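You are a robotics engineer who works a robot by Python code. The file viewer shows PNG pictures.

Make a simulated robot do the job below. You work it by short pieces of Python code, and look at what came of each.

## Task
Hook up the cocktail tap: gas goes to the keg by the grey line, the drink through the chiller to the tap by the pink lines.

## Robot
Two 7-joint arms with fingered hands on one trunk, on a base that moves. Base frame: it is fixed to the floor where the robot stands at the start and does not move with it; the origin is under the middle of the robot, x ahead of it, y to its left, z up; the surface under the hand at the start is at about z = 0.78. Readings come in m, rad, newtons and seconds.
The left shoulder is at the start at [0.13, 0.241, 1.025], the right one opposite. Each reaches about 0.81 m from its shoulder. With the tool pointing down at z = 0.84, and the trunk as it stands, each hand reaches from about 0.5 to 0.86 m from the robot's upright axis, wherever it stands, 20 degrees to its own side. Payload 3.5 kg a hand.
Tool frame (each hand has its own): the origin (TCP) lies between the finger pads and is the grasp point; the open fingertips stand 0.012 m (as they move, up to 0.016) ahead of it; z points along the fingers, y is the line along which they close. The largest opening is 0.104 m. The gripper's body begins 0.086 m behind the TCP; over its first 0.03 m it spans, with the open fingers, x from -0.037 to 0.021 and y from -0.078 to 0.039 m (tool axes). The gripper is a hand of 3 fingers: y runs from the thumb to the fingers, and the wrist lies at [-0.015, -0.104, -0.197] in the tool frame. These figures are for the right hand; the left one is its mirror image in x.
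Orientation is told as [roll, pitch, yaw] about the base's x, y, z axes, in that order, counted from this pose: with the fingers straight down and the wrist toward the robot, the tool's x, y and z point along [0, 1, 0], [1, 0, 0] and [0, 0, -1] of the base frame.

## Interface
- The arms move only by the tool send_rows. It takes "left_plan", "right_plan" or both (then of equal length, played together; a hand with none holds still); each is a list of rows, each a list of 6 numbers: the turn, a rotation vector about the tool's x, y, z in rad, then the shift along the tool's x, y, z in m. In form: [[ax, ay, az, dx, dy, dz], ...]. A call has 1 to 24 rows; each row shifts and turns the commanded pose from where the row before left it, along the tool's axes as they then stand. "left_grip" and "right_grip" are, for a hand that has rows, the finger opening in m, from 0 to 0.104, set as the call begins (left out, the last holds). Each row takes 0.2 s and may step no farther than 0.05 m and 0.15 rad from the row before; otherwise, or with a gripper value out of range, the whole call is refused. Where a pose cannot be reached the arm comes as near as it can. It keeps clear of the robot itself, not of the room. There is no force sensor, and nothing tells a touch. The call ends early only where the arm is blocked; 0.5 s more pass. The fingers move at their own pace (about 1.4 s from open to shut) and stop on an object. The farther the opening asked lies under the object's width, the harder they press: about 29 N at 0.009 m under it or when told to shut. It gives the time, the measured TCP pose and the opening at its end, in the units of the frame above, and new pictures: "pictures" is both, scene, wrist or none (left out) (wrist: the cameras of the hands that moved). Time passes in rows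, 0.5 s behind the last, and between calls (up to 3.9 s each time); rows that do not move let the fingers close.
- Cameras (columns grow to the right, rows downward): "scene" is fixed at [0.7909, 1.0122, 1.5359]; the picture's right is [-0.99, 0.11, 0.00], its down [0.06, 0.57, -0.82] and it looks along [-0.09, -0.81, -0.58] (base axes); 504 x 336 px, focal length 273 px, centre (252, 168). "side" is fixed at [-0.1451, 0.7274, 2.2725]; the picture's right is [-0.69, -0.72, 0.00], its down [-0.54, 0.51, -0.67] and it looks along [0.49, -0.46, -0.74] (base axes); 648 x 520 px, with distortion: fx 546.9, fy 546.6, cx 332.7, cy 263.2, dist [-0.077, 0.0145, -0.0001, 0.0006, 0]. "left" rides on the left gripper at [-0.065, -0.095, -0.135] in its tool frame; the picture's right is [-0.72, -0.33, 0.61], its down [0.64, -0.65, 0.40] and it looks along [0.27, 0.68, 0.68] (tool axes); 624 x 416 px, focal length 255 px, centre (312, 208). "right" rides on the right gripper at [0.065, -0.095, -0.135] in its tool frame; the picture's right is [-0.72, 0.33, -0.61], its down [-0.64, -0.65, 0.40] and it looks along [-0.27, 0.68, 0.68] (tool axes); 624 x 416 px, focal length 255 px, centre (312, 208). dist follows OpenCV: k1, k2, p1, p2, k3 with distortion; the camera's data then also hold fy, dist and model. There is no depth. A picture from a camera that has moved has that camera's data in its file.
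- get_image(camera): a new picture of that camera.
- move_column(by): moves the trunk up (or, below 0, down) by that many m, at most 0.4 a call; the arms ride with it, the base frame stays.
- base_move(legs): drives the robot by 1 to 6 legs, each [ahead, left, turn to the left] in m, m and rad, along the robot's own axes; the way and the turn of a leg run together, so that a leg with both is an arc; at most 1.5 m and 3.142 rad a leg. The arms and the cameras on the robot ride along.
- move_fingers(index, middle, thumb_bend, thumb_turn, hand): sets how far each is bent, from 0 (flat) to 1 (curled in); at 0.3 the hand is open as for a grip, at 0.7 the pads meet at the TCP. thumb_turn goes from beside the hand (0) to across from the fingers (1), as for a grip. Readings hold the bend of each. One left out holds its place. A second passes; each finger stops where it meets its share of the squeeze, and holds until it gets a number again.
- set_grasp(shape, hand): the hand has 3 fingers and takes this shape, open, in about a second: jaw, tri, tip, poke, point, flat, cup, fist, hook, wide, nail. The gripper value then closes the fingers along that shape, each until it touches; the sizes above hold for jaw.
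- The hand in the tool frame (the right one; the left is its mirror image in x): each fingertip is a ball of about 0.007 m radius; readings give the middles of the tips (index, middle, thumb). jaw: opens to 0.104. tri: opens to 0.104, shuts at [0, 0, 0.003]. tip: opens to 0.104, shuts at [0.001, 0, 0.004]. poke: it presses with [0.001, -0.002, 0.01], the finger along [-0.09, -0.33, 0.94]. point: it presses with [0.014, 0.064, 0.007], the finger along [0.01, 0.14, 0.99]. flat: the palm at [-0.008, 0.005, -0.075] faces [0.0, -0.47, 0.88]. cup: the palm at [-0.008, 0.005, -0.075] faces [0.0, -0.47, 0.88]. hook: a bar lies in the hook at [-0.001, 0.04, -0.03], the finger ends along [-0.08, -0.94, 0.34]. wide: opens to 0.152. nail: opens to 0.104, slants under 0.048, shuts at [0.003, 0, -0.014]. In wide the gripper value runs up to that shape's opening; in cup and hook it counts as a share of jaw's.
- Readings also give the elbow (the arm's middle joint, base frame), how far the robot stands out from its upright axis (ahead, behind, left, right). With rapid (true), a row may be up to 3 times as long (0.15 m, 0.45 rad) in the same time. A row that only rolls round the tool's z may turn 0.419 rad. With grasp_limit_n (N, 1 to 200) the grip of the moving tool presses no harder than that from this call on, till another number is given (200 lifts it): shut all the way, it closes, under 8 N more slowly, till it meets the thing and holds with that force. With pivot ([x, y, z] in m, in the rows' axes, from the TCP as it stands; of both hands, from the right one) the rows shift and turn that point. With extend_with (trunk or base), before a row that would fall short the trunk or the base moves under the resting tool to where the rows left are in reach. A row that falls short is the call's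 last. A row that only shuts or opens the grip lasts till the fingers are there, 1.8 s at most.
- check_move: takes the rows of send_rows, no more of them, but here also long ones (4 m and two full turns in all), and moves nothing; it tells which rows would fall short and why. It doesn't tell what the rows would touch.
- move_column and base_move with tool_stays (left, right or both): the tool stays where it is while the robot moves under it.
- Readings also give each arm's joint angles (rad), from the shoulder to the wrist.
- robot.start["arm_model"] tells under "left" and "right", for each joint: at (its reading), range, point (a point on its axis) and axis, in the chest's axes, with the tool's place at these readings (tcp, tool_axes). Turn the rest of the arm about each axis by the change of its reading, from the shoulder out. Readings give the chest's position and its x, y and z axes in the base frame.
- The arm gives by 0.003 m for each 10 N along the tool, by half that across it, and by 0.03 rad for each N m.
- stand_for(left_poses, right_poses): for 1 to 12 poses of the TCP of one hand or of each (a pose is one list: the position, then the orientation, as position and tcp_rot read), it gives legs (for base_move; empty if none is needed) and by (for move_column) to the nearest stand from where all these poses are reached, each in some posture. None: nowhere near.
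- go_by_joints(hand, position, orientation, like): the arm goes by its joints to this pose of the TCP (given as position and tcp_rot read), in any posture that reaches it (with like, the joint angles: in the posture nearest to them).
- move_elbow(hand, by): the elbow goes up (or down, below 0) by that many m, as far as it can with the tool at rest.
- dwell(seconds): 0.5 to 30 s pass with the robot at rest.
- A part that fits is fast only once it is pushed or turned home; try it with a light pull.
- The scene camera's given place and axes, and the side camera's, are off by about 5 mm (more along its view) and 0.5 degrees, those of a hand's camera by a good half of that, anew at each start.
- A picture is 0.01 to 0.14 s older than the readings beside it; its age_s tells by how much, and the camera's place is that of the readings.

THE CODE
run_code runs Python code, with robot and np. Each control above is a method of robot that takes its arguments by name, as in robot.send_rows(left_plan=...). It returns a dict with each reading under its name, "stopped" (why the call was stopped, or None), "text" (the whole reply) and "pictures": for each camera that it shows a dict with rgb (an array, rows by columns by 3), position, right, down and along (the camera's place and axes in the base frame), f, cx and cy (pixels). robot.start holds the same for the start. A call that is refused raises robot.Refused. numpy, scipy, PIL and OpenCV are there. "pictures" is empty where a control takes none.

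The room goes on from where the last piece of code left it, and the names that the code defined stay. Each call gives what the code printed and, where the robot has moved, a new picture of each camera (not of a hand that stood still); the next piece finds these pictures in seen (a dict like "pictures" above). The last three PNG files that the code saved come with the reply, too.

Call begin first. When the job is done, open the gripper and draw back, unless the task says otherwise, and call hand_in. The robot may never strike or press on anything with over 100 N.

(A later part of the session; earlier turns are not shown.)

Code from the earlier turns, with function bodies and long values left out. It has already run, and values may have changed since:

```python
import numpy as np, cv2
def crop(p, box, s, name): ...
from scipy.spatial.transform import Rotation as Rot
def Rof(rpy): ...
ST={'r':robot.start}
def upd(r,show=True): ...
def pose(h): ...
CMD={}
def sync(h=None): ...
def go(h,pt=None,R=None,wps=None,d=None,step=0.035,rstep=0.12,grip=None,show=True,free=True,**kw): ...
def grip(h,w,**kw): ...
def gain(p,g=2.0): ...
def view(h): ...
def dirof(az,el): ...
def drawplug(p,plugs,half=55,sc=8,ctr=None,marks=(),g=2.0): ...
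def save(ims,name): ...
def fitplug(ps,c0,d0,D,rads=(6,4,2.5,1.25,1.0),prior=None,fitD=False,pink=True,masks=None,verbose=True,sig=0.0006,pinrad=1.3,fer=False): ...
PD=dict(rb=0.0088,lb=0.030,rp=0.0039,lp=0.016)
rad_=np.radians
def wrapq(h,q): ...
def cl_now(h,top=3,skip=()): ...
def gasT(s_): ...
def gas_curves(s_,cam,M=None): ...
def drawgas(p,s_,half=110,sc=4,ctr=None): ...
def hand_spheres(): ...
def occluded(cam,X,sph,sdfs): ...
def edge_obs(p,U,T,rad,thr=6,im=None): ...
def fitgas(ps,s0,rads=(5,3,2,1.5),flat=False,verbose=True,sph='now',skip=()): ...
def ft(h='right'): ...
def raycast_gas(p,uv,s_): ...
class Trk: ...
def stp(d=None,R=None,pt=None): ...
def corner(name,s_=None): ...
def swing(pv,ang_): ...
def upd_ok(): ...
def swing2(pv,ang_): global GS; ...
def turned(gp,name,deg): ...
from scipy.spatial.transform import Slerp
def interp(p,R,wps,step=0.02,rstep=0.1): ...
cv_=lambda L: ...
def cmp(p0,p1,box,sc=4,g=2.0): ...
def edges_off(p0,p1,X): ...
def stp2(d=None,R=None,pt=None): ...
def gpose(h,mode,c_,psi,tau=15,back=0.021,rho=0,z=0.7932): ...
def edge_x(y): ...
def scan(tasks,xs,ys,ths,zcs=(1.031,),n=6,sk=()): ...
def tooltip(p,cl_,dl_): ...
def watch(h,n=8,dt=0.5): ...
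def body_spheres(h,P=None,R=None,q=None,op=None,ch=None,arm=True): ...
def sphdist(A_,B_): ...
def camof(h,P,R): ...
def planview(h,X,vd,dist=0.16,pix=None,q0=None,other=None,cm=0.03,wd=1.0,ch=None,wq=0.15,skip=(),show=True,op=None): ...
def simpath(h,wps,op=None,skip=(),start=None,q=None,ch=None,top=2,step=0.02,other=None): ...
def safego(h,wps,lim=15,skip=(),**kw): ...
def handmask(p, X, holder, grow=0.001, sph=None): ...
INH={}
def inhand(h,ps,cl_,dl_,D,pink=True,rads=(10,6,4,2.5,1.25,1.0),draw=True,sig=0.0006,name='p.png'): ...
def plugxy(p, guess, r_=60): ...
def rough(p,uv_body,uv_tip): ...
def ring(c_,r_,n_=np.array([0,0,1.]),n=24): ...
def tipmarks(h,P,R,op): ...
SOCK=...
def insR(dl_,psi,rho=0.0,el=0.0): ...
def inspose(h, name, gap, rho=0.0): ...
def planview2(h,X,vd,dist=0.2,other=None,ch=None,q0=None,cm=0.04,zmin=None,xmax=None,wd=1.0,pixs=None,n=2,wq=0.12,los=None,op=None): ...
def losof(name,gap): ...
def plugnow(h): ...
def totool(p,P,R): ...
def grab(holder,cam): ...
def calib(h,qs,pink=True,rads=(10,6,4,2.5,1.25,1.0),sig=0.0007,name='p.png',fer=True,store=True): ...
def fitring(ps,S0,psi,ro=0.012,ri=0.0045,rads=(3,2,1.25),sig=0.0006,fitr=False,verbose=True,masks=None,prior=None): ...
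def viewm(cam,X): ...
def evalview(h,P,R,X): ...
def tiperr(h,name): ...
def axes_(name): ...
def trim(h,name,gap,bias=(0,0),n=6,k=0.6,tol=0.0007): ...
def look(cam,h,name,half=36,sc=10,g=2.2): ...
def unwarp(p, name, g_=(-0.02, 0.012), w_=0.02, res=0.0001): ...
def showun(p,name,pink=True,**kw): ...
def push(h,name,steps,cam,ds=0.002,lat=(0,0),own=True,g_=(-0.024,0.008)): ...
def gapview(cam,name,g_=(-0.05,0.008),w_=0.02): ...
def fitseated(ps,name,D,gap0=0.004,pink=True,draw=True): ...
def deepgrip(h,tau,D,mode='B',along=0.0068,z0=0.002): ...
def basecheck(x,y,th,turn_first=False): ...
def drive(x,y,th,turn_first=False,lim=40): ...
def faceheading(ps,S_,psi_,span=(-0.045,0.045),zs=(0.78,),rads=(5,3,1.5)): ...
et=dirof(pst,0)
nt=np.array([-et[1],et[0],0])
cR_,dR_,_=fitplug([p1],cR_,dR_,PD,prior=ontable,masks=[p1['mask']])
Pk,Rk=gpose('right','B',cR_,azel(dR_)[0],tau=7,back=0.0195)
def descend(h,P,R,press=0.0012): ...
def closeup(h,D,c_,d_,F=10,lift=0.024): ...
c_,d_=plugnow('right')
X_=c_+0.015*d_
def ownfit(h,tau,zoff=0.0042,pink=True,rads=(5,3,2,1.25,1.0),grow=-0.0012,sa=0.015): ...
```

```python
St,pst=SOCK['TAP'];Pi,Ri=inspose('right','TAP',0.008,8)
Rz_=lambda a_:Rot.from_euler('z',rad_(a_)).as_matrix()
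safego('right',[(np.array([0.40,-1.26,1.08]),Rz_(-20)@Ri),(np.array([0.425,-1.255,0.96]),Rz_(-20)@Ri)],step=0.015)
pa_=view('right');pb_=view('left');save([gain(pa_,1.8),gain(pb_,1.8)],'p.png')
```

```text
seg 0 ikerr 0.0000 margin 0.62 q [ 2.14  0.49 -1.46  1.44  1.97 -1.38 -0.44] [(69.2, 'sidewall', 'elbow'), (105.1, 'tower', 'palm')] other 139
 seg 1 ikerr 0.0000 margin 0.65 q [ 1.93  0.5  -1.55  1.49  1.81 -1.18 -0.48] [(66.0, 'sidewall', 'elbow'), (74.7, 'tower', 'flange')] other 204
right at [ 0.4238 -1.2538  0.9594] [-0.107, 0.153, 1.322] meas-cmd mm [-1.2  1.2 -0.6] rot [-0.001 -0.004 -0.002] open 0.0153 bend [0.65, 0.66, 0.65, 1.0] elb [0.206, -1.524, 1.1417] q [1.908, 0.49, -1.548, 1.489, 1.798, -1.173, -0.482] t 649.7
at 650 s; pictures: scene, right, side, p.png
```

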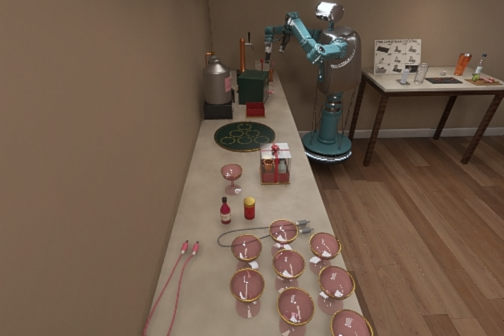

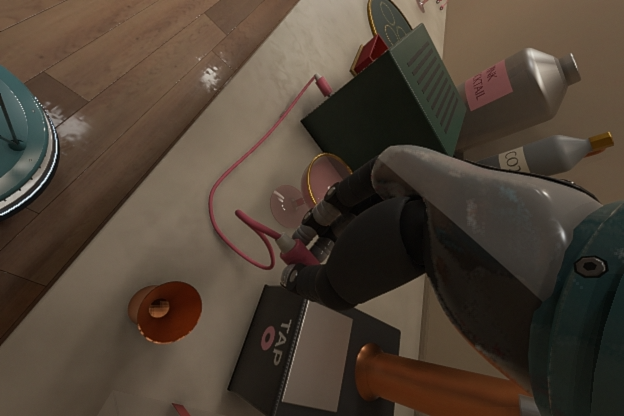

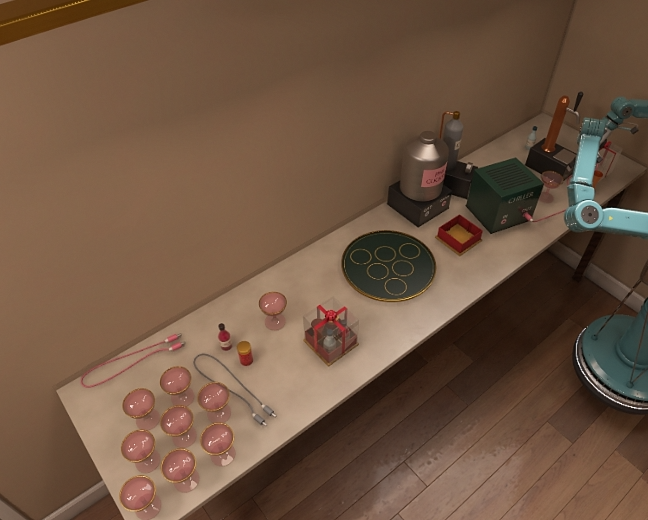

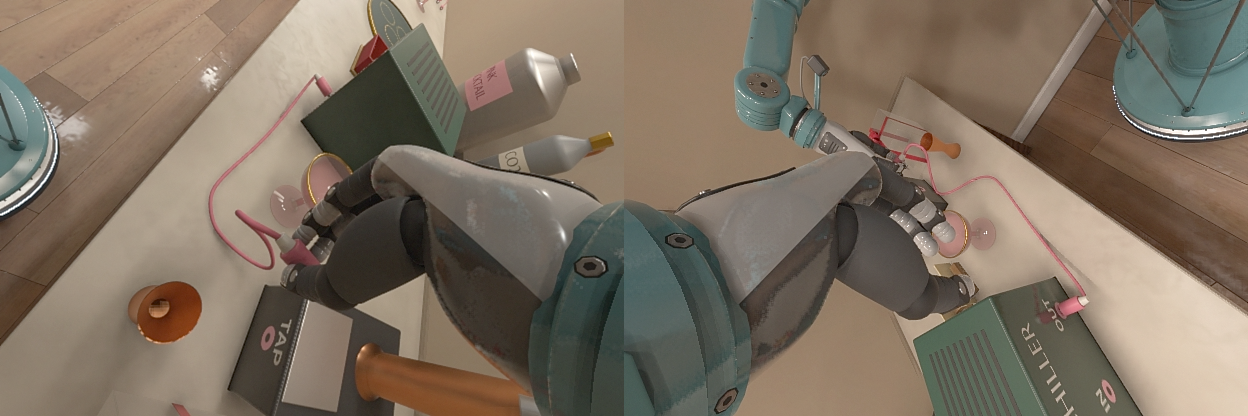

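```python
safego('right',[(Pi-0.008*et+0.025*nt+[0,0,0.05],Rz_(-10)@Ri)],step=0.012);pa_=view('right')
safego('right',[(Pi-0.006*et+0.012*nt+[0,0,0.005],Ri)],step=0.01);pb_=view('right');pc_=view('left')
save([gain(pa_,1.8),gain(pb_,1.8)],'p.png');crop(gain(pc_,1.8),(220,90,420,270),4,'c.png')
```

```text
seg 0 ikerr 0.0000 margin 0.84 q [ 1.74  0.47 -1.54  1.31  1.82 -1.16 -0.86] [(35.3, 'jigger', 'thumb'), (35.8, 'tapstand', 'middle'), (63.8, 'tower', 'flange')] other 232
right at [ 0.4464 -1.2784  0.8859] [-0.103, 0.15, 1.501] meas-cmd mm [ 0.4 -0.1  1.8] rot [ 0.003 -0.001  0.002] open 0.0158 bend [0.64, 0.66, 0.65, 1.0] elb [0.2113, -1.521, 1.0997] q [1.768, 0.48, -1.566, 1.325, 1.85, -1.148, -0.864] t 651.5
 seg 0 ikerr 0.0000 margin 0.82 q [ 1.67  0.45 -1.55  1.21  1.88 -1.18 -1.14] [(31.2, 'jigger', 'thumb'), (34.2, 'tapstand', 'middle')] other 292
right at [ 0.4467 -1.2917  0.8386] [-0.098, 0.157, 1.675] meas-cmd mm [-1.1 -0.4 -0.5] rot [-0.005  0.004  0.001] open 0.0158 bend [0.64, 0.66, 0.65, 1.0] elb [0.2151, -1.5106, 1.0741] q [1.681, 0.45, -1.569, 1.21, 1.89, -1.176, -1.147] t 653.1
at 653 s; pictures: scene, right, side, p.png, c.png
```

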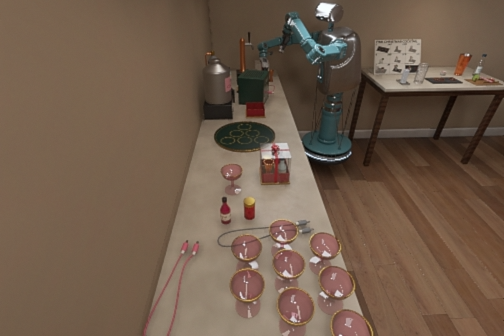

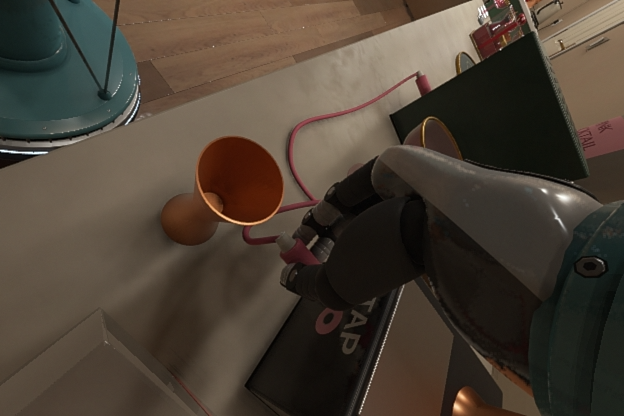

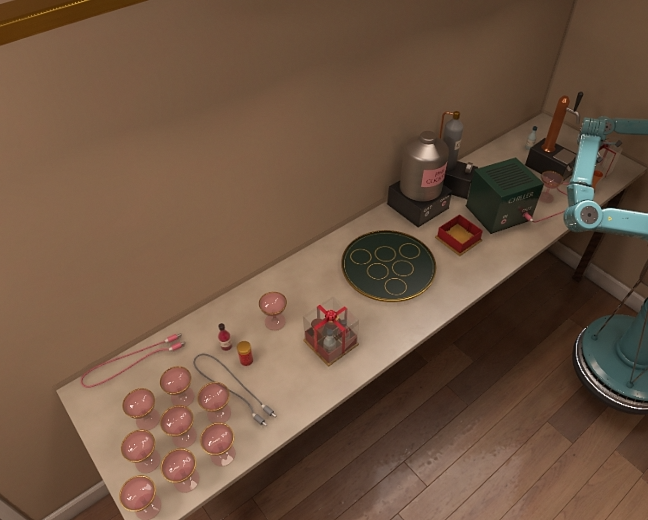

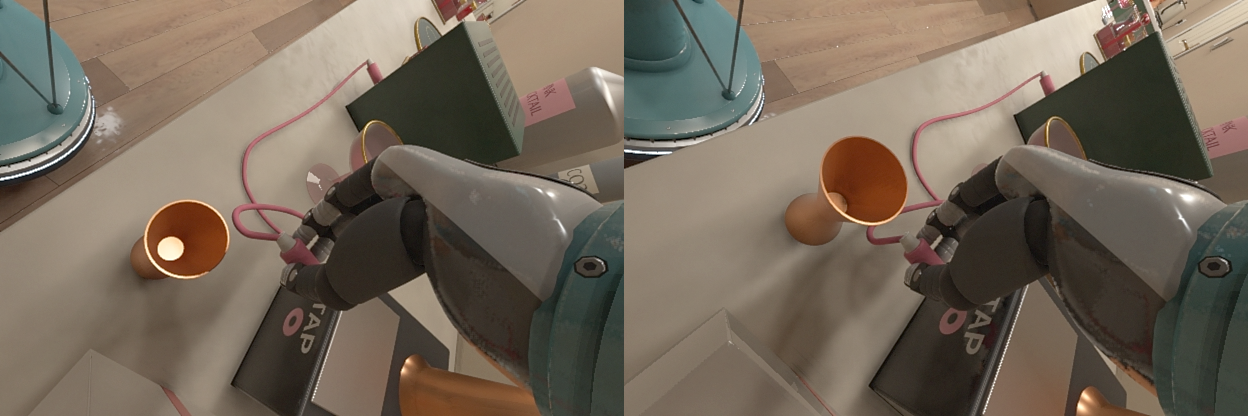

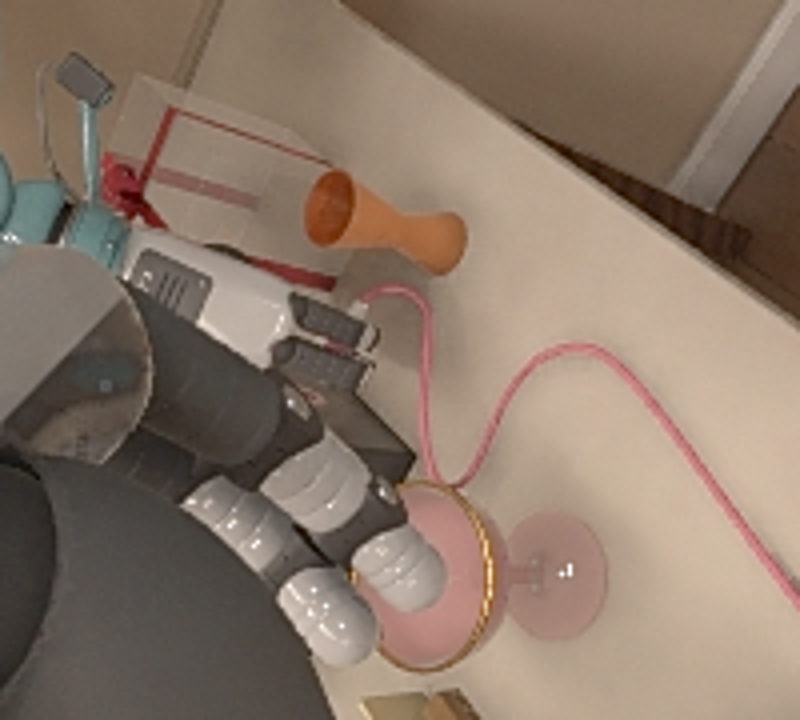

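```python
go('right',*inspose('right','TAP',0.006,8),step=0.005,free=False)
trim('right','TAP',0.004);cl_now('right')
Xt_=St-0.006*et;PX=[(120,320),(150,150),(230,90),(90,110),(70,230)]
V1=planview2('left',Xt_,dirof(rad_(-81),rad_(-28)),0.25,los=losof('TAP',0.004)[:2],n=3,wd=3,cm=0.05,pixs=PX)
V2=planview2('left',Xt_,dirof(rad_(-72),rad_(-62)),0.25,los=losof('TAP',0.004)[:2],n=3,wd=3,cm=0.045,pixs=PX)
```

```text
right at [ 0.456  -1.3023  0.8338] [-0.098, 0.155, 1.674] meas-cmd mm [ 0.4  1.1 -0.3] rot [-0.003  0.004 -0.   ] open 0.0158 bend [0.64, 0.66, 0.65, 1.0] elb [0.2163, -1.5065, 1.0711] q [1.67, 0.44, -1.557, 1.14, 1.902, -1.197, -1.206] t 654.3
  err mm [-1.6  1.1 -0.4] ang [-0.  -0.3]
  err mm [-0.4  0.3  0.9] ang [-0.  -0.2]
  err mm [-0.5  0.4  0.9] ang [-0.  -0.2]
  err mm [-0.1 -1.6 -1. ] ang [-0.  -0.2]
   clear [(24.4, 'tapstand', 'middle'), (35.6, 'jigger', 'index'), (37.8, 'lid', 'heel')]
view left P [ 0.576 -1.214  0.928] rpy [ 0.94 -0.08 -1.83] q [ 1.46  0.34 -1.22  1.29  1.32 -0.57 -1.22] pix [393.  90.] dist 0.255 az/el [-81. -28.] cost 0.02 occ [0 0] [(49.8, 'tower', 'middle'), (49.9, 'tapstand', 'index')] other 54
view left P [ 0.438 -1.244  0.994] rpy [ 1.31 -0.1  -2.67] q [ 1.09  0.17 -0.51  1.4   1.78 -1.27 -2.29] pix [558. 230.] dist 0.272 az/el [-81. -28.] cost 0.10 occ [0 0] [(48.6, 'chiller', 'forearm'), (60.4, 'glass1', 'camera')] other 49
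view left P [ 0.553 -1.22   0.957] rpy [ 0.88 -0.36 -1.91] q [ 1.36  0.36 -1.02  1.3   1.69 -0.62 -1.47] pix [467. 143.] dist 0.268 az/el [-80. -29.] cost 0.10 occ [0 0] [(46.3, 'chiller', 'forearm'), (49.1, 'tower', 'middle')] other 62
view left P [ 0.583 -1.206  0.926] rpy [-0.04 -0.15 -0.58] q [ 1.64  0.14 -1.24  1.    1.03 -0.97  0.38] pix [553. 230.] dist 0.251 az/el [-72. -62.] cost 0.03 occ [0 0] [(45.0, 'tower', 'index'), (57.8, 'tapstand', 'index')] other 104
view left P [ 0.571 -1.223  0.918] rpy [-0.4  -0.18 -0.3 ] q [ 1.49  0.21 -1.12  1.15  0.92 -0.9   0.78] pix [503. 320.] dist 0.252 az/el [-72. -62.] cost 0.04 occ [0 0] [(44.8, 'tower', 'index'), (46.5, 'tapstand', 'thumb')] other 79
view left P [ 0.578 -1.171  0.923] rpy [ 0.22  0.09 -0.68] q [ 1.77  0.05 -1.42  0.82  1.15 -1.15  0.16] pix [534. 110.] dist 0.252 az/el [-72. -62.] cost 0.04 occ [0 0] [(43.3, 'glass1', 'thumb'), (63.7, 'tower', 'index')] other 122
at 655 s; pictures: scene, right, side
```

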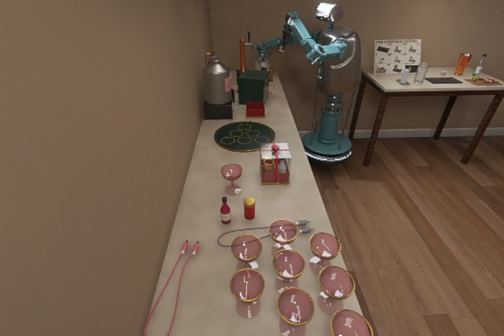

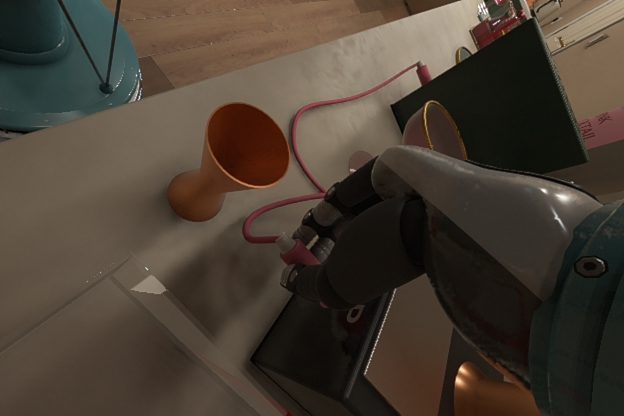

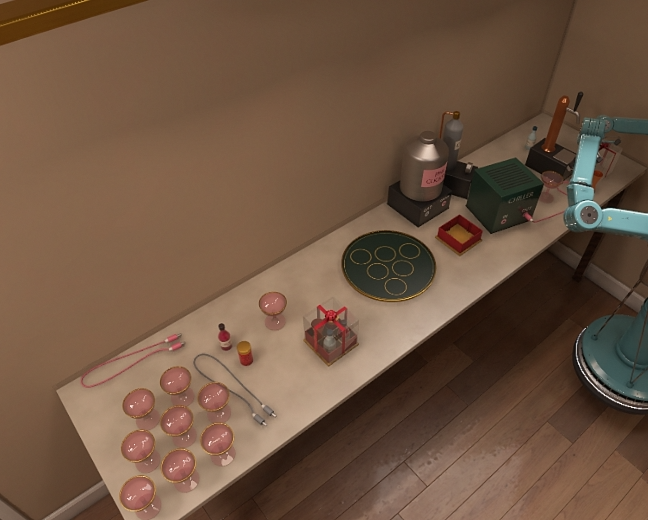

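```python
PvB,RvB,_=V2[0];PvA,RvA,_=V1[0]
ok=safego('left',[(np.array([0.47,-1.05,1.08]),Rof([0.1,-0.1,-1.0])),(PvB+[-0.02,0.05,0.06],RvB),(PvB,RvB)],step=0.02,lim=25)
if ok:
    pB=view('left')
    ok=safego('left',[((PvA+PvB)/2+[0,0.01,0.01],Slerp([0,1],Rot.from_matrix([RvB,RvA]))(0.5).as_matrix()),(PvA,RvA)],step=0.02,rstep=0.1,lim=25)
    pA=view('left')
    save(cv2.resize(np.vstack([showun(pA,'TAP'),showun(pB,'TAP')]),None,fx=1.6,fy=1.6),'p.png')
```

```text
seg 0 ikerr 0.0000 margin 0.34 q [ 1.81  0.68 -1.04  1.62  1.5  -1.37  0.  ] [(117.5, 'chiller', 'thumb'), (188.6, 'glass1', 'index')] other 233
 seg 1 ikerr 0.0000 margin 0.67 q [ 1.7   0.33 -1.2   1.25  1.1  -1.11  0.43] [(91.2, 'glass1', 'thumb'), (98.3, 'tower', 'index'), (115.3, 'chiller', 'thumb')] other 142
 seg 2 ikerr 0.0000 margin 0.55 q [ 1.64  0.15 -1.25  1.    1.04 -0.97  0.39] [(45.0, 'tower', 'index'), (57.8, 'tapstand', 'index'), (61.7, 'glass1', 'thumb')] other 104
left at [ 0.5816 -1.2069  0.9272] [-0.038, -0.149, -0.59] meas-cmd mm [-1.8 -1.1  1. ] rot [ 0.001  0.004 -0.006] open 0.0284 bend [0.59, 0.6, 0.58, 1.0] elb [0.2886, -0.9158, 1.0606] q [1.607, 0.127, -1.189, 0.986, 0.998, -0.993, 0.358] t 660.3
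 seg 0 ikerr 0.0000 margin 0.56 q [ 1.57  0.31 -1.28  1.27  1.01 -0.73 -0.19] [(44.2, 'tower', 'index'), (59.3, 'tapstand', 'index'), (59.7, 'glass1', 'thumb')] other 95
 seg 1 ikerr 0.0002 margin 0.72 q [ 1.54  0.37 -1.37  1.28  1.41 -0.48 -1.19] [(48.6, 'tower', 'middle'), (49.9, 'tapstand', 'index'), (61.1, 'glass1', 'thumb')] other 54
left at [ 0.5747 -1.2149  0.9276] [0.949, -0.087, -1.827] meas-cmd mm [-1.1 -0.6 -0.5] rot [-0.005 -0.004 -0.001] open 0.0284 bend [0.59, 0.6, 0.58, 1.0] elb [0.284, -0.8458, 1.0507] q [1.576, 0.372, -1.426, 1.288, 1.435, -0.433, -1.171] t 663.9
right in picture = -0.47 left + 0.88 up
right in picture = 0.90 left + -0.44 up
at 664 s; pictures: scene, left, side, p.png
```

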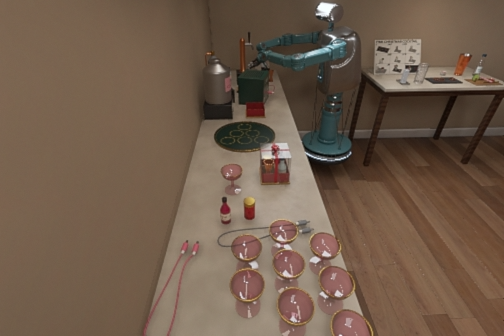

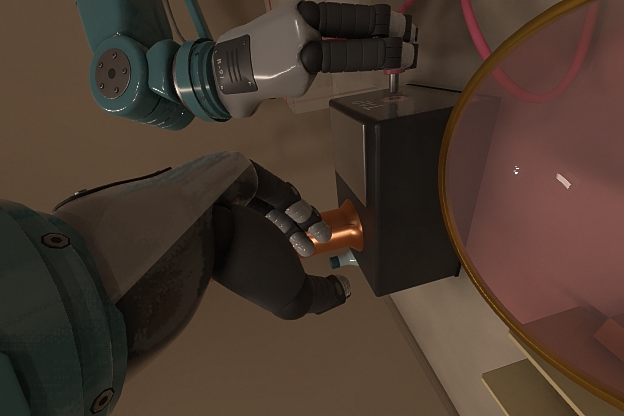

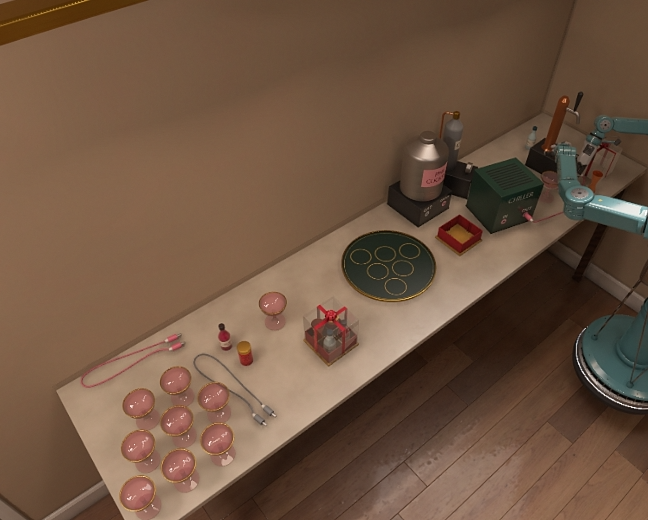

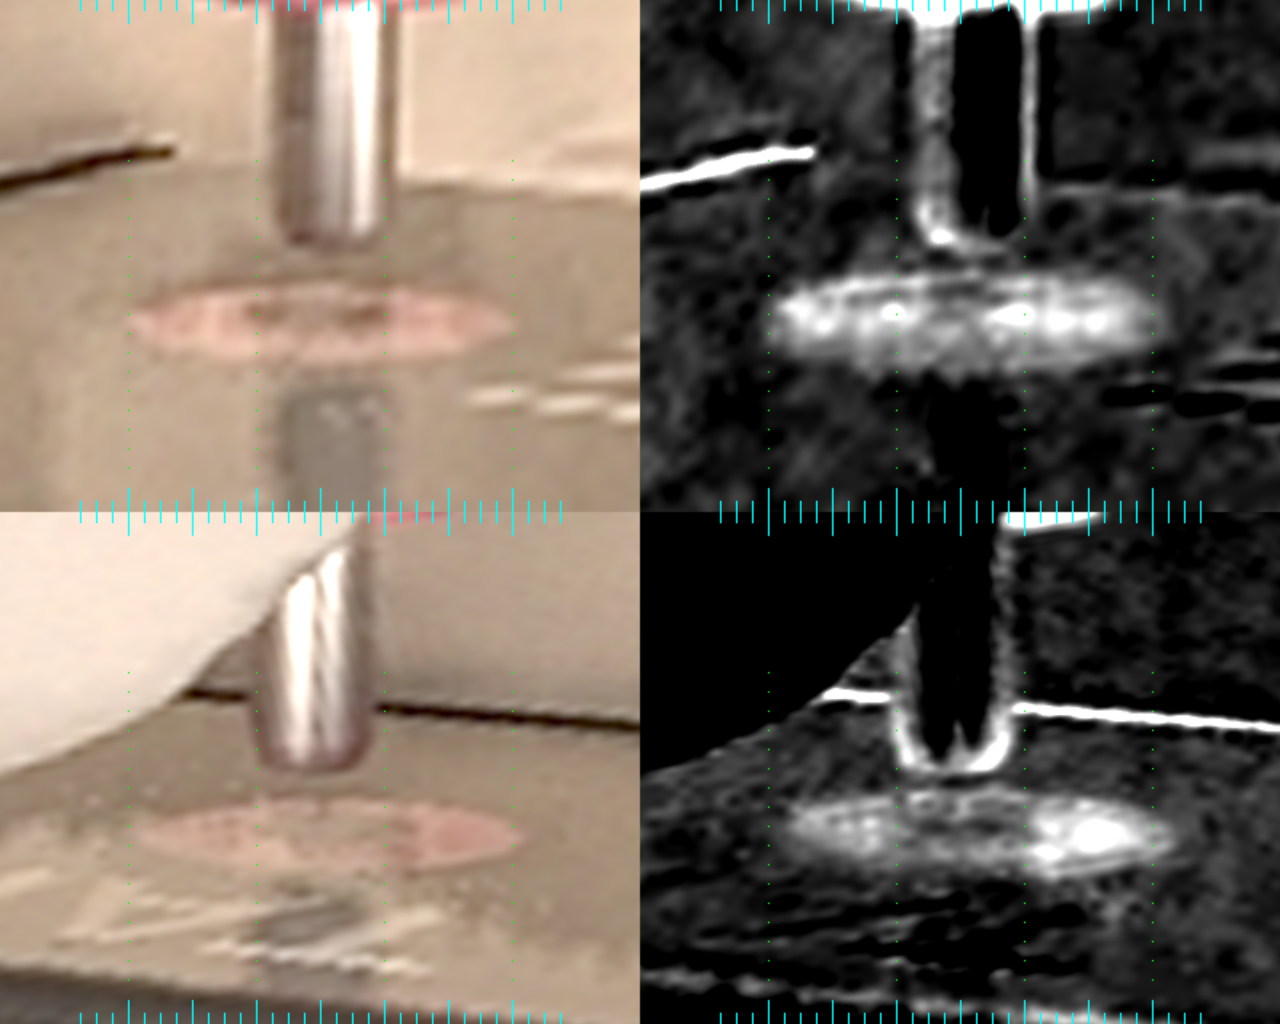

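```python
go('right',d=0.0014*nt+0.001*et,free=False)
push('right','TAP',5,'left',ds=0.002)
```

```text
right at [ 0.4571 -1.3017  0.8337] [-0.102, 0.149, 1.673] meas-cmd mm [-1.   1.5  0.4] rot [ 0.004  0.001 -0.001] open 0.0163 bend [0.64, 0.66, 0.64, 1.0] elb [0.2159, -1.5084, 1.0697] q [1.66, 0.436, -1.552, 1.124, 1.906, -1.197, -1.223] t 664.5
tip mm [-0.9  1.3  0.5] ang [-0.  -0.1] cmd-meas [-0.6 -1.1 -1.3] open 0.0143 [  4.9 -10.4  -0.3]
tip mm [-0.1  0.3  0.4] ang [-0.  -0.1] cmd-meas [ 0.6 -0.1 -1.2] open 0.0143 [  4.9 -10.4  -0.3]
tip mm [ 2.3  1.7 -0.1] ang [-0.1 -0.2] cmd-meas [ 0.2 -1.4 -0.8] open 0.0143 [  4.9 -10.4  -0.3]
tip mm [3.1 1.3 0.6] ang [ 0.1 -0.2] cmd-meas [ 1.4 -1.  -1.5] open 0.0142 [  4.9 -10.4  -0.3]
tip mm [6.4 1.4 0.6] ang [ 0.1 -0.2] cmd-meas [ 0.1 -1.1 -1.5] open 0.0145 [  5.4 -10.4   1.5]
at 667 s; pictures: scene, right, side, p.png
```

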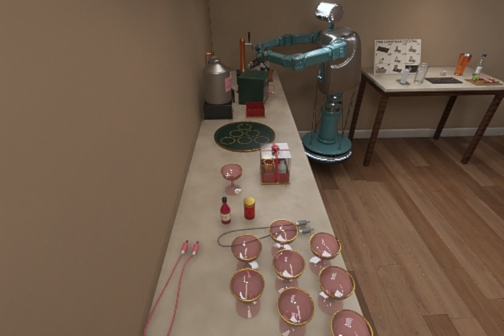

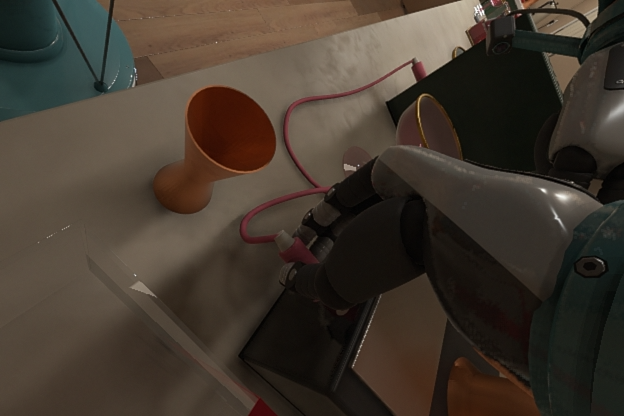

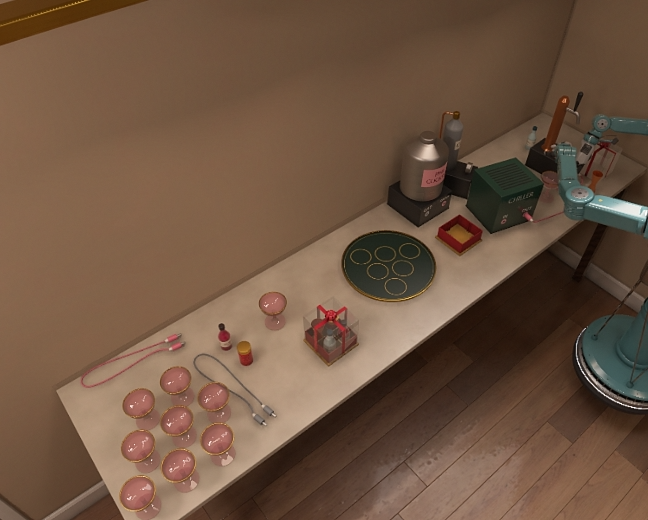

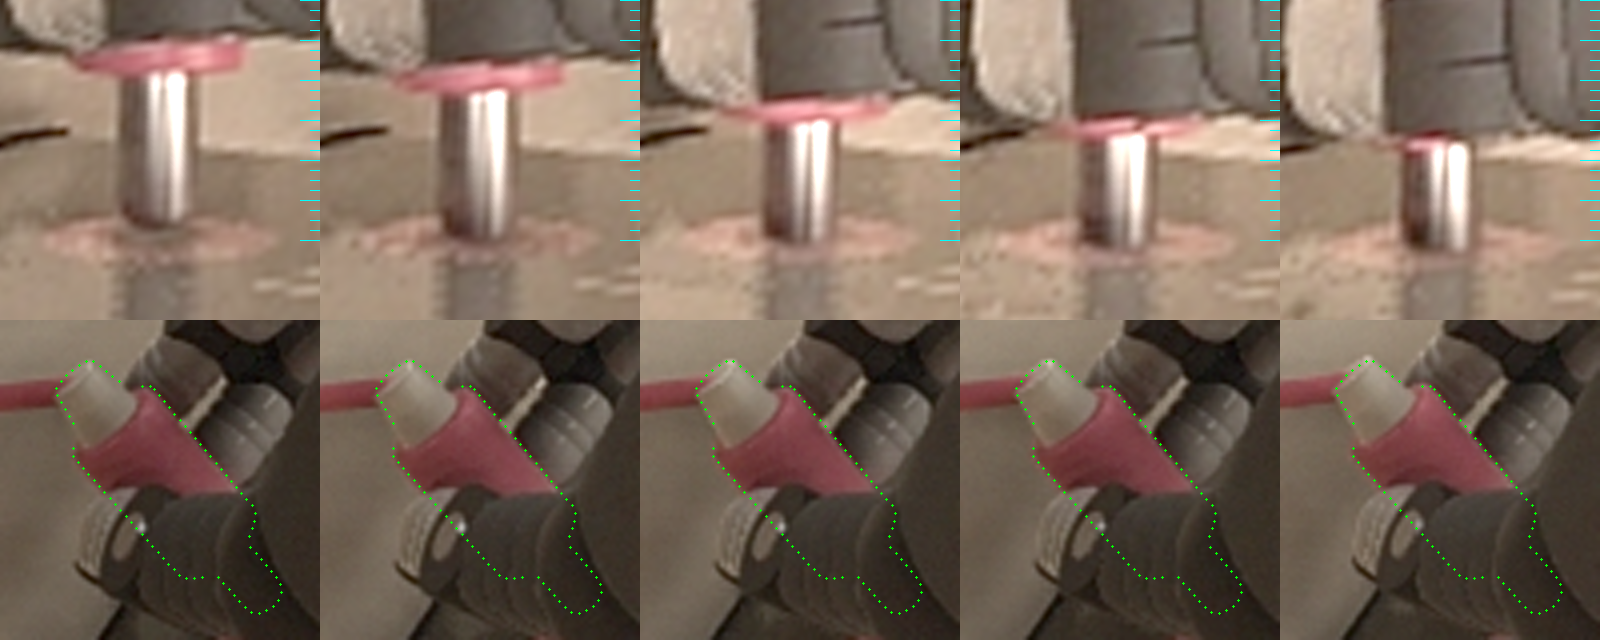

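```python
grip('right',0.0,grasp_limit_n=16)
push('right','TAP',5,'left',ds=0.002)
```

```text
right at [ 0.4682 -1.3025  0.8348] [-0.1, 0.149, 1.675] meas-cmd mm [0.1 0.9 1.5] rot [0.004 0.003 0.001] open 0.0147 bend [0.64, 0.66, 0.65, 1.0] elb [0.2207, -1.4957, 1.0687] q [1.656, 0.396, -1.539, 1.04, 1.913, -1.22, -1.265] t 667.5
  tips [[0.0054, 0.0154, 0.0037], [-0.0104, 0.0119, 0.0028], [0.0006, -0.0131, 0.003]]
tip mm [ 6.5  1.1 -0.2] ang [ 0.1 -0.2] cmd-meas [ 2.  -0.8 -0.7] open 0.0142 [  6.8 -10.4   0.6]
tip mm [ 9.2  1.5 -1.9] ang [-0.1 -0.2] cmd-meas [ 1.3 -1.2  1. ] open 0.0142 [  6.8 -10.4   0.6]
tip mm [10.7  1.6  0.2] ang [-0.   0.1] cmd-meas [ 1.8 -1.4 -1. ] open 0.0141 [  6.8 -10.4   0.6]
tip mm [11.7  1.6  0.7] ang [ 0.1 -0.1] cmd-meas [ 2.8 -1.3 -1.6] open 0.0141 [  6.8 -10.4   2.1]
tip mm [13.8  2.7 -1.3] ang [ 0.2 -0.1] cmd-meas [ 2.7 -2.3  0.4] open 0.0141 [  6.8 -10.4   2.3]
at 670 s; pictures: scene, right, side, p.png
```

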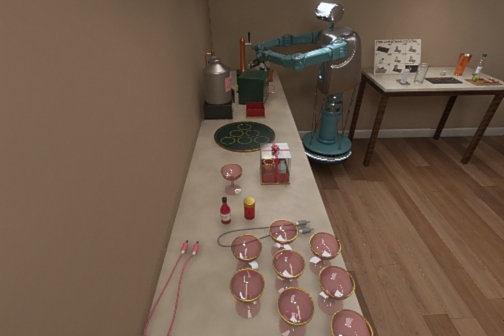

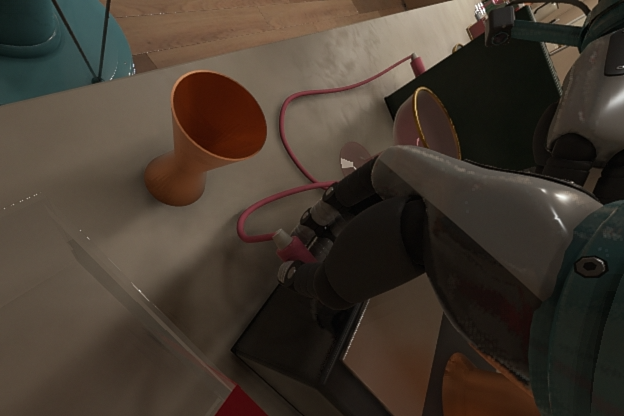

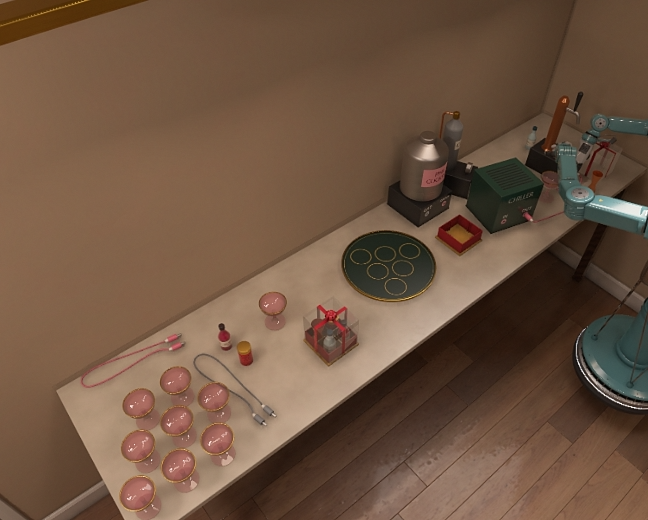

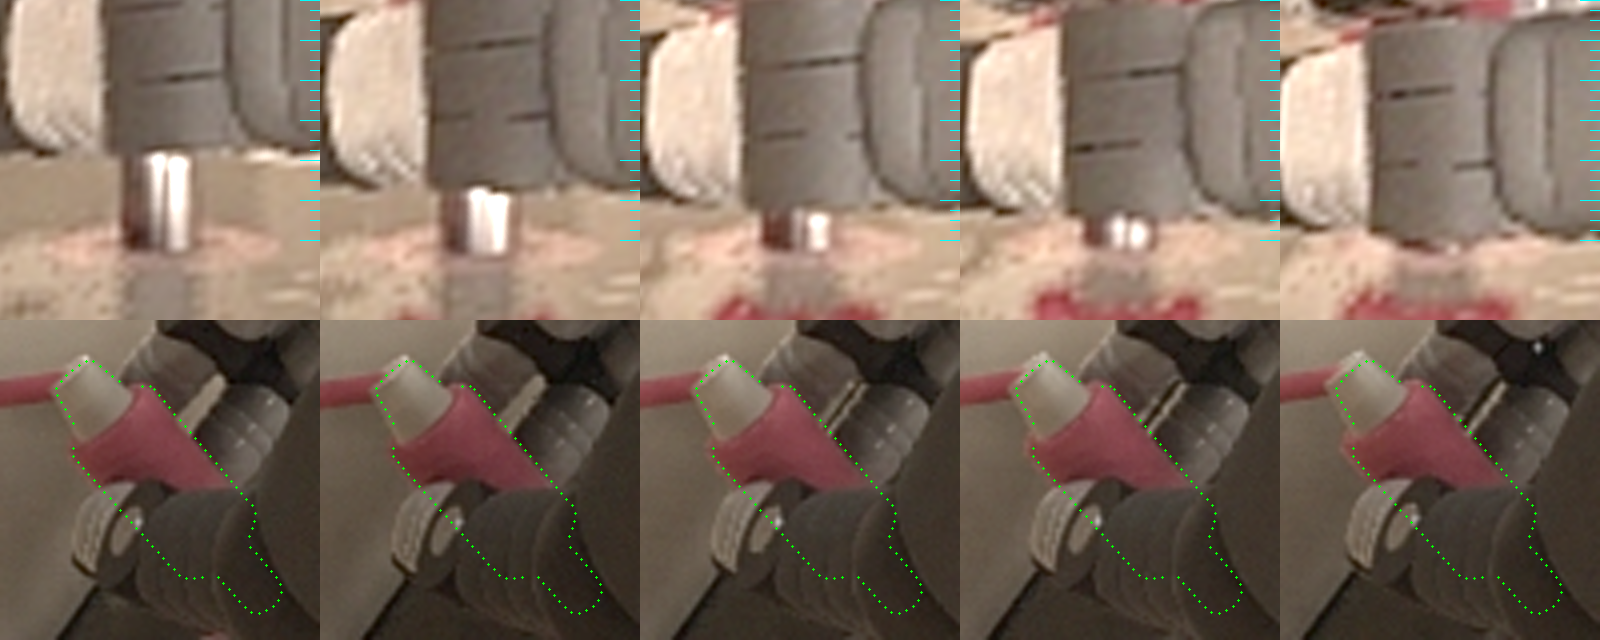

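```python
go('right',d=0.0015*et,free=False);print(tiperr('right','TAP'))
go('right',d=-0.0055*et,step=0.003,free=False);print(tiperr('right','TAP'))
grip('right',0.028);sync('right');go('right',d=-0.005*et,step=0.003);go('right',d=[0,0,0.035],step=0.01);cl_now('right')
i1=gapview('left','TAP');save(i1,'p.png')
```

```text
right at [ 0.4759 -1.3012  0.8331] [-0.1, 0.152, 1.682] meas-cmd mm [-3.7  2.4 -0.2] rot [0.001 0.003 0.008] open 0.0142 bend [0.64, 0.67, 0.65, 1.0] elb [0.2246, -1.487, 1.0697] q [1.655, 0.356, -1.531, 0.963, 1.916, -1.241, -1.302] t 670.4
(array([ 0.0143,  0.0029, -0.0011]), array([ 0.4613, -0.1583]))
right at [ 0.4736 -1.3036  0.8346] [-0.107, 0.152, 1.674] meas-cmd mm [-0.5 -0.1  1.3] rot [ 0.001 -0.004  0.001] open 0.0143 bend [0.65, 0.66, 0.65, 1.0] elb [0.2224, -1.4926, 1.0694] q [1.655, 0.379, -1.531, 1.007, 1.906, -1.225, -1.279] t 671.4
(array([0.012 , 0.0002, 0.0006]), array([0.0636, 0.2353]))
right at [ 0.4738 -1.3035  0.8345] [-0.107, 0.152, 1.674] meas-cmd mm [-0.3 -0.   1.2] rot [ 0.001 -0.004  0.001] open 0.0275 bend [0.59, 0.6, 0.59, 1.0] elb [0.2224, -1.4926, 1.0694] q [1.655, 0.377, -1.529, 1.005, 1.906, -1.225, -1.281] t 672.6
  tips [[0.0063, 0.0213, 0.0038], [-0.0108, 0.0194, 0.0031], [-0.0002, -0.0221, 0.0032]]
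right at [ 0.4693 -1.3026  0.8336] [-0.107, 0.152, 1.674] meas-cmd mm [ 0.5  0.8 -0.9] rot [0. 0. 0.] open 0.028 bend [0.59, 0.6, 0.59, 1.0] elb [0.2212, -1.4942, 1.07] q [1.651, 0.396, -1.531, 1.044, 1.899, -1.216, -1.262] t 673.5
right at [ 0.4694 -1.3014  0.8674] [-0.107, 0.154, 1.671] meas-cmd mm [ 0.4  1.8 -1.8] rot [-0.002 -0.    -0.003] open 0.028 bend [0.59, 0.6, 0.59, 1.0] elb [0.2209, -1.4982, 1.0834] q [1.703, 0.401, -1.503, 1.066, 1.904, -1.272, -1.22] t 674.8
   clear [(13.4, 'tapstand', 'middle'), (25.0, 'tower', 'flange'), (42.8, 'lid', 'thumb')]
at 675 s; pictures: scene, right, side, p.png
```

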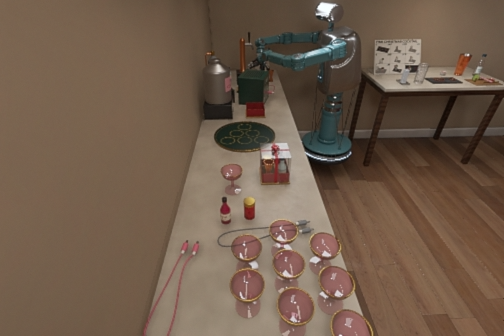

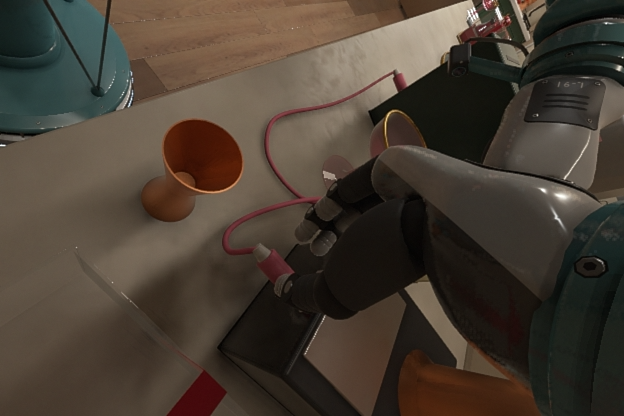

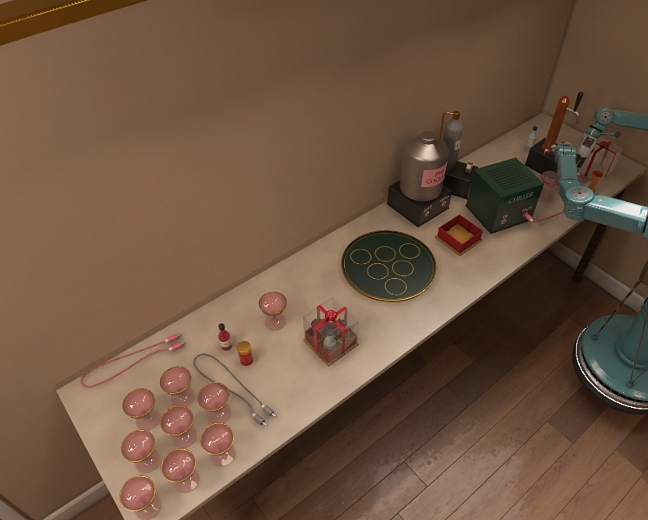

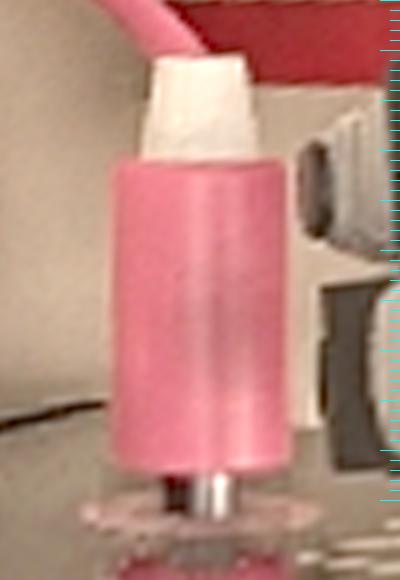

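```python
deepgrip('right',14,PD)
Pg,Rg=inspose('right','TAP',-0.0112,8)
safego('right',[(Pg+[0,0,0.03]-0.002*et,Rg),(Pg,Rg)],step=0.008,lim=3)
trim('right','TAP',-0.0112,n=3)
grip('right',0.0,grasp_limit_n=20)
go('right',d=0.002*et,free=False)
push('right','TAP',4,'left',ds=0.0015);import shutil;shutil.copy('p.png','a.png')
go('right',d=-0.006*et,step=0.002,free=False)
push('right','TAP',4,'left',ds=-0.0015)
```

```text
seg 0 ikerr 0.0001 margin 0.84 q [ 1.68  0.54 -1.52  1.34  1.76 -1.06 -1.03] [(13.0, 'tapstand', 'middle'), (39.2, 'tower', 'flange'), (40.2, 'lid', 'thumb')] other 36
 seg 1 ikerr 0.0000 margin 0.92 q [ 1.63  0.52 -1.53  1.3   1.74 -1.02 -1.06] [(11.0, 'tapstand', 'middle'), (28.9, 'lid', 'camera')] other 46
right at [ 0.4681 -1.3044  0.8338] [-0.242, 0.136, 1.553] meas-cmd mm [-0.9 -1.4  2.1] rot [ 0.004  0.002 -0.001] open 0.028 bend [0.59, 0.6, 0.59, 1.0] elb [0.2026, -1.5297, 1.0711] q [1.649, 0.522, -1.566, 1.297, 1.777, -1.002, -1.073] t 676.5
  err mm [-0.9 -1.5  2. ] ang [-0.  -0.1]
  err mm [ 0.6  1.2 -1.9] ang [-0.  -0.1]
right at [ 0.4696 -1.3023  0.8294] [-0.242, 0.136, 1.553] meas-cmd mm [ 0.3  0.2 -1.8] rot [ 0.003  0.002 -0.   ] open 0.0129 bend [0.67, 0.66, 0.64, 1.0] elb [0.2029, -1.5314, 1.0666] q [1.646, 0.518, -1.567, 1.293, 1.775, -0.998, -1.073] t 678.5
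  tips [[0.0063, 0.0108, 0.0044], [-0.0107, 0.013, 0.0031], [0.0005, -0.014, 0.0024]]
right at [ 0.4701 -1.302   0.8296] [-0.241, 0.136, 1.553] meas-cmd mm [-1.2  0.5 -1.6] rot [ 0.003  0.003 -0.001] open 0.0124 bend [0.67, 0.66, 0.64, 1.0] elb [0.2048, -1.5278, 1.0672] q [1.646, 0.515, -1.564, 1.285, 1.777, -1.002, -1.079] t 679.0
tip mm [12.6  1.3 -2.4] ang [-0.1 -0.3] cmd-meas [ 2.3 -0.9  1.7] open 0.0125 [  7.2 -10.7   1.7]
tip mm [13.1  0.9 -1.9] ang [ 0.  -0.4] cmd-meas [ 3.3 -0.4  1.1] open 0.0125 [  7.2 -10.7   2. ]
tip mm [14.5  0.5 -2.1] ang [ 0.  -0.5] cmd-meas [ 3.4 -0.1  1.3] open 0.0123 [  7.8 -10.7   2. ]
tip mm [14.5  1.3 -2.5] ang [ 0.  -0.6] cmd-meas [ 4.9 -0.9  1.6] open 0.0123 [  7.8 -10.7   3.6]
right at [ 0.4723 -1.3026  0.8309] [-0.241, 0.14, 1.553] meas-cmd mm [ 1.  -0.1 -0.3] rot [-0.001  0.003 -0.001] open 0.0123 bend [0.67, 0.66, 0.65, 1.0] elb [0.2016, -1.5286, 1.0712] q [1.644, 0.511, -1.56, 1.279, 1.773, -1.005, -1.079] t 681.5
tip mm [13.2  0.8 -0.8] ang [-0.2 -0. ] cmd-meas [-1.2 -0.4  0.3] open 0.0123 [  7.  -10.7   0.7]
tip mm [12.8  0.5 -0.7] ang [-0.2  0. ] cmd-meas [-2.3 -0.1  0.2] open 0.0123 [  7.  -10.7   0.3]
tip mm [10.3  0.4 -2.2] ang [-0.2  0. ] cmd-meas [-1.3 -0.1  1.7] open 0.0124 [  4.5 -10.7  -0.9]
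tip mm [10.   0.4 -2.2] ang [-0.2  0.1] cmd-meas [-2.5 -0.1  1.7] open 0.012 [  4.5 -10.7  -0.9]
at 684 s; pictures: scene, right, side, a.png, p.png
```

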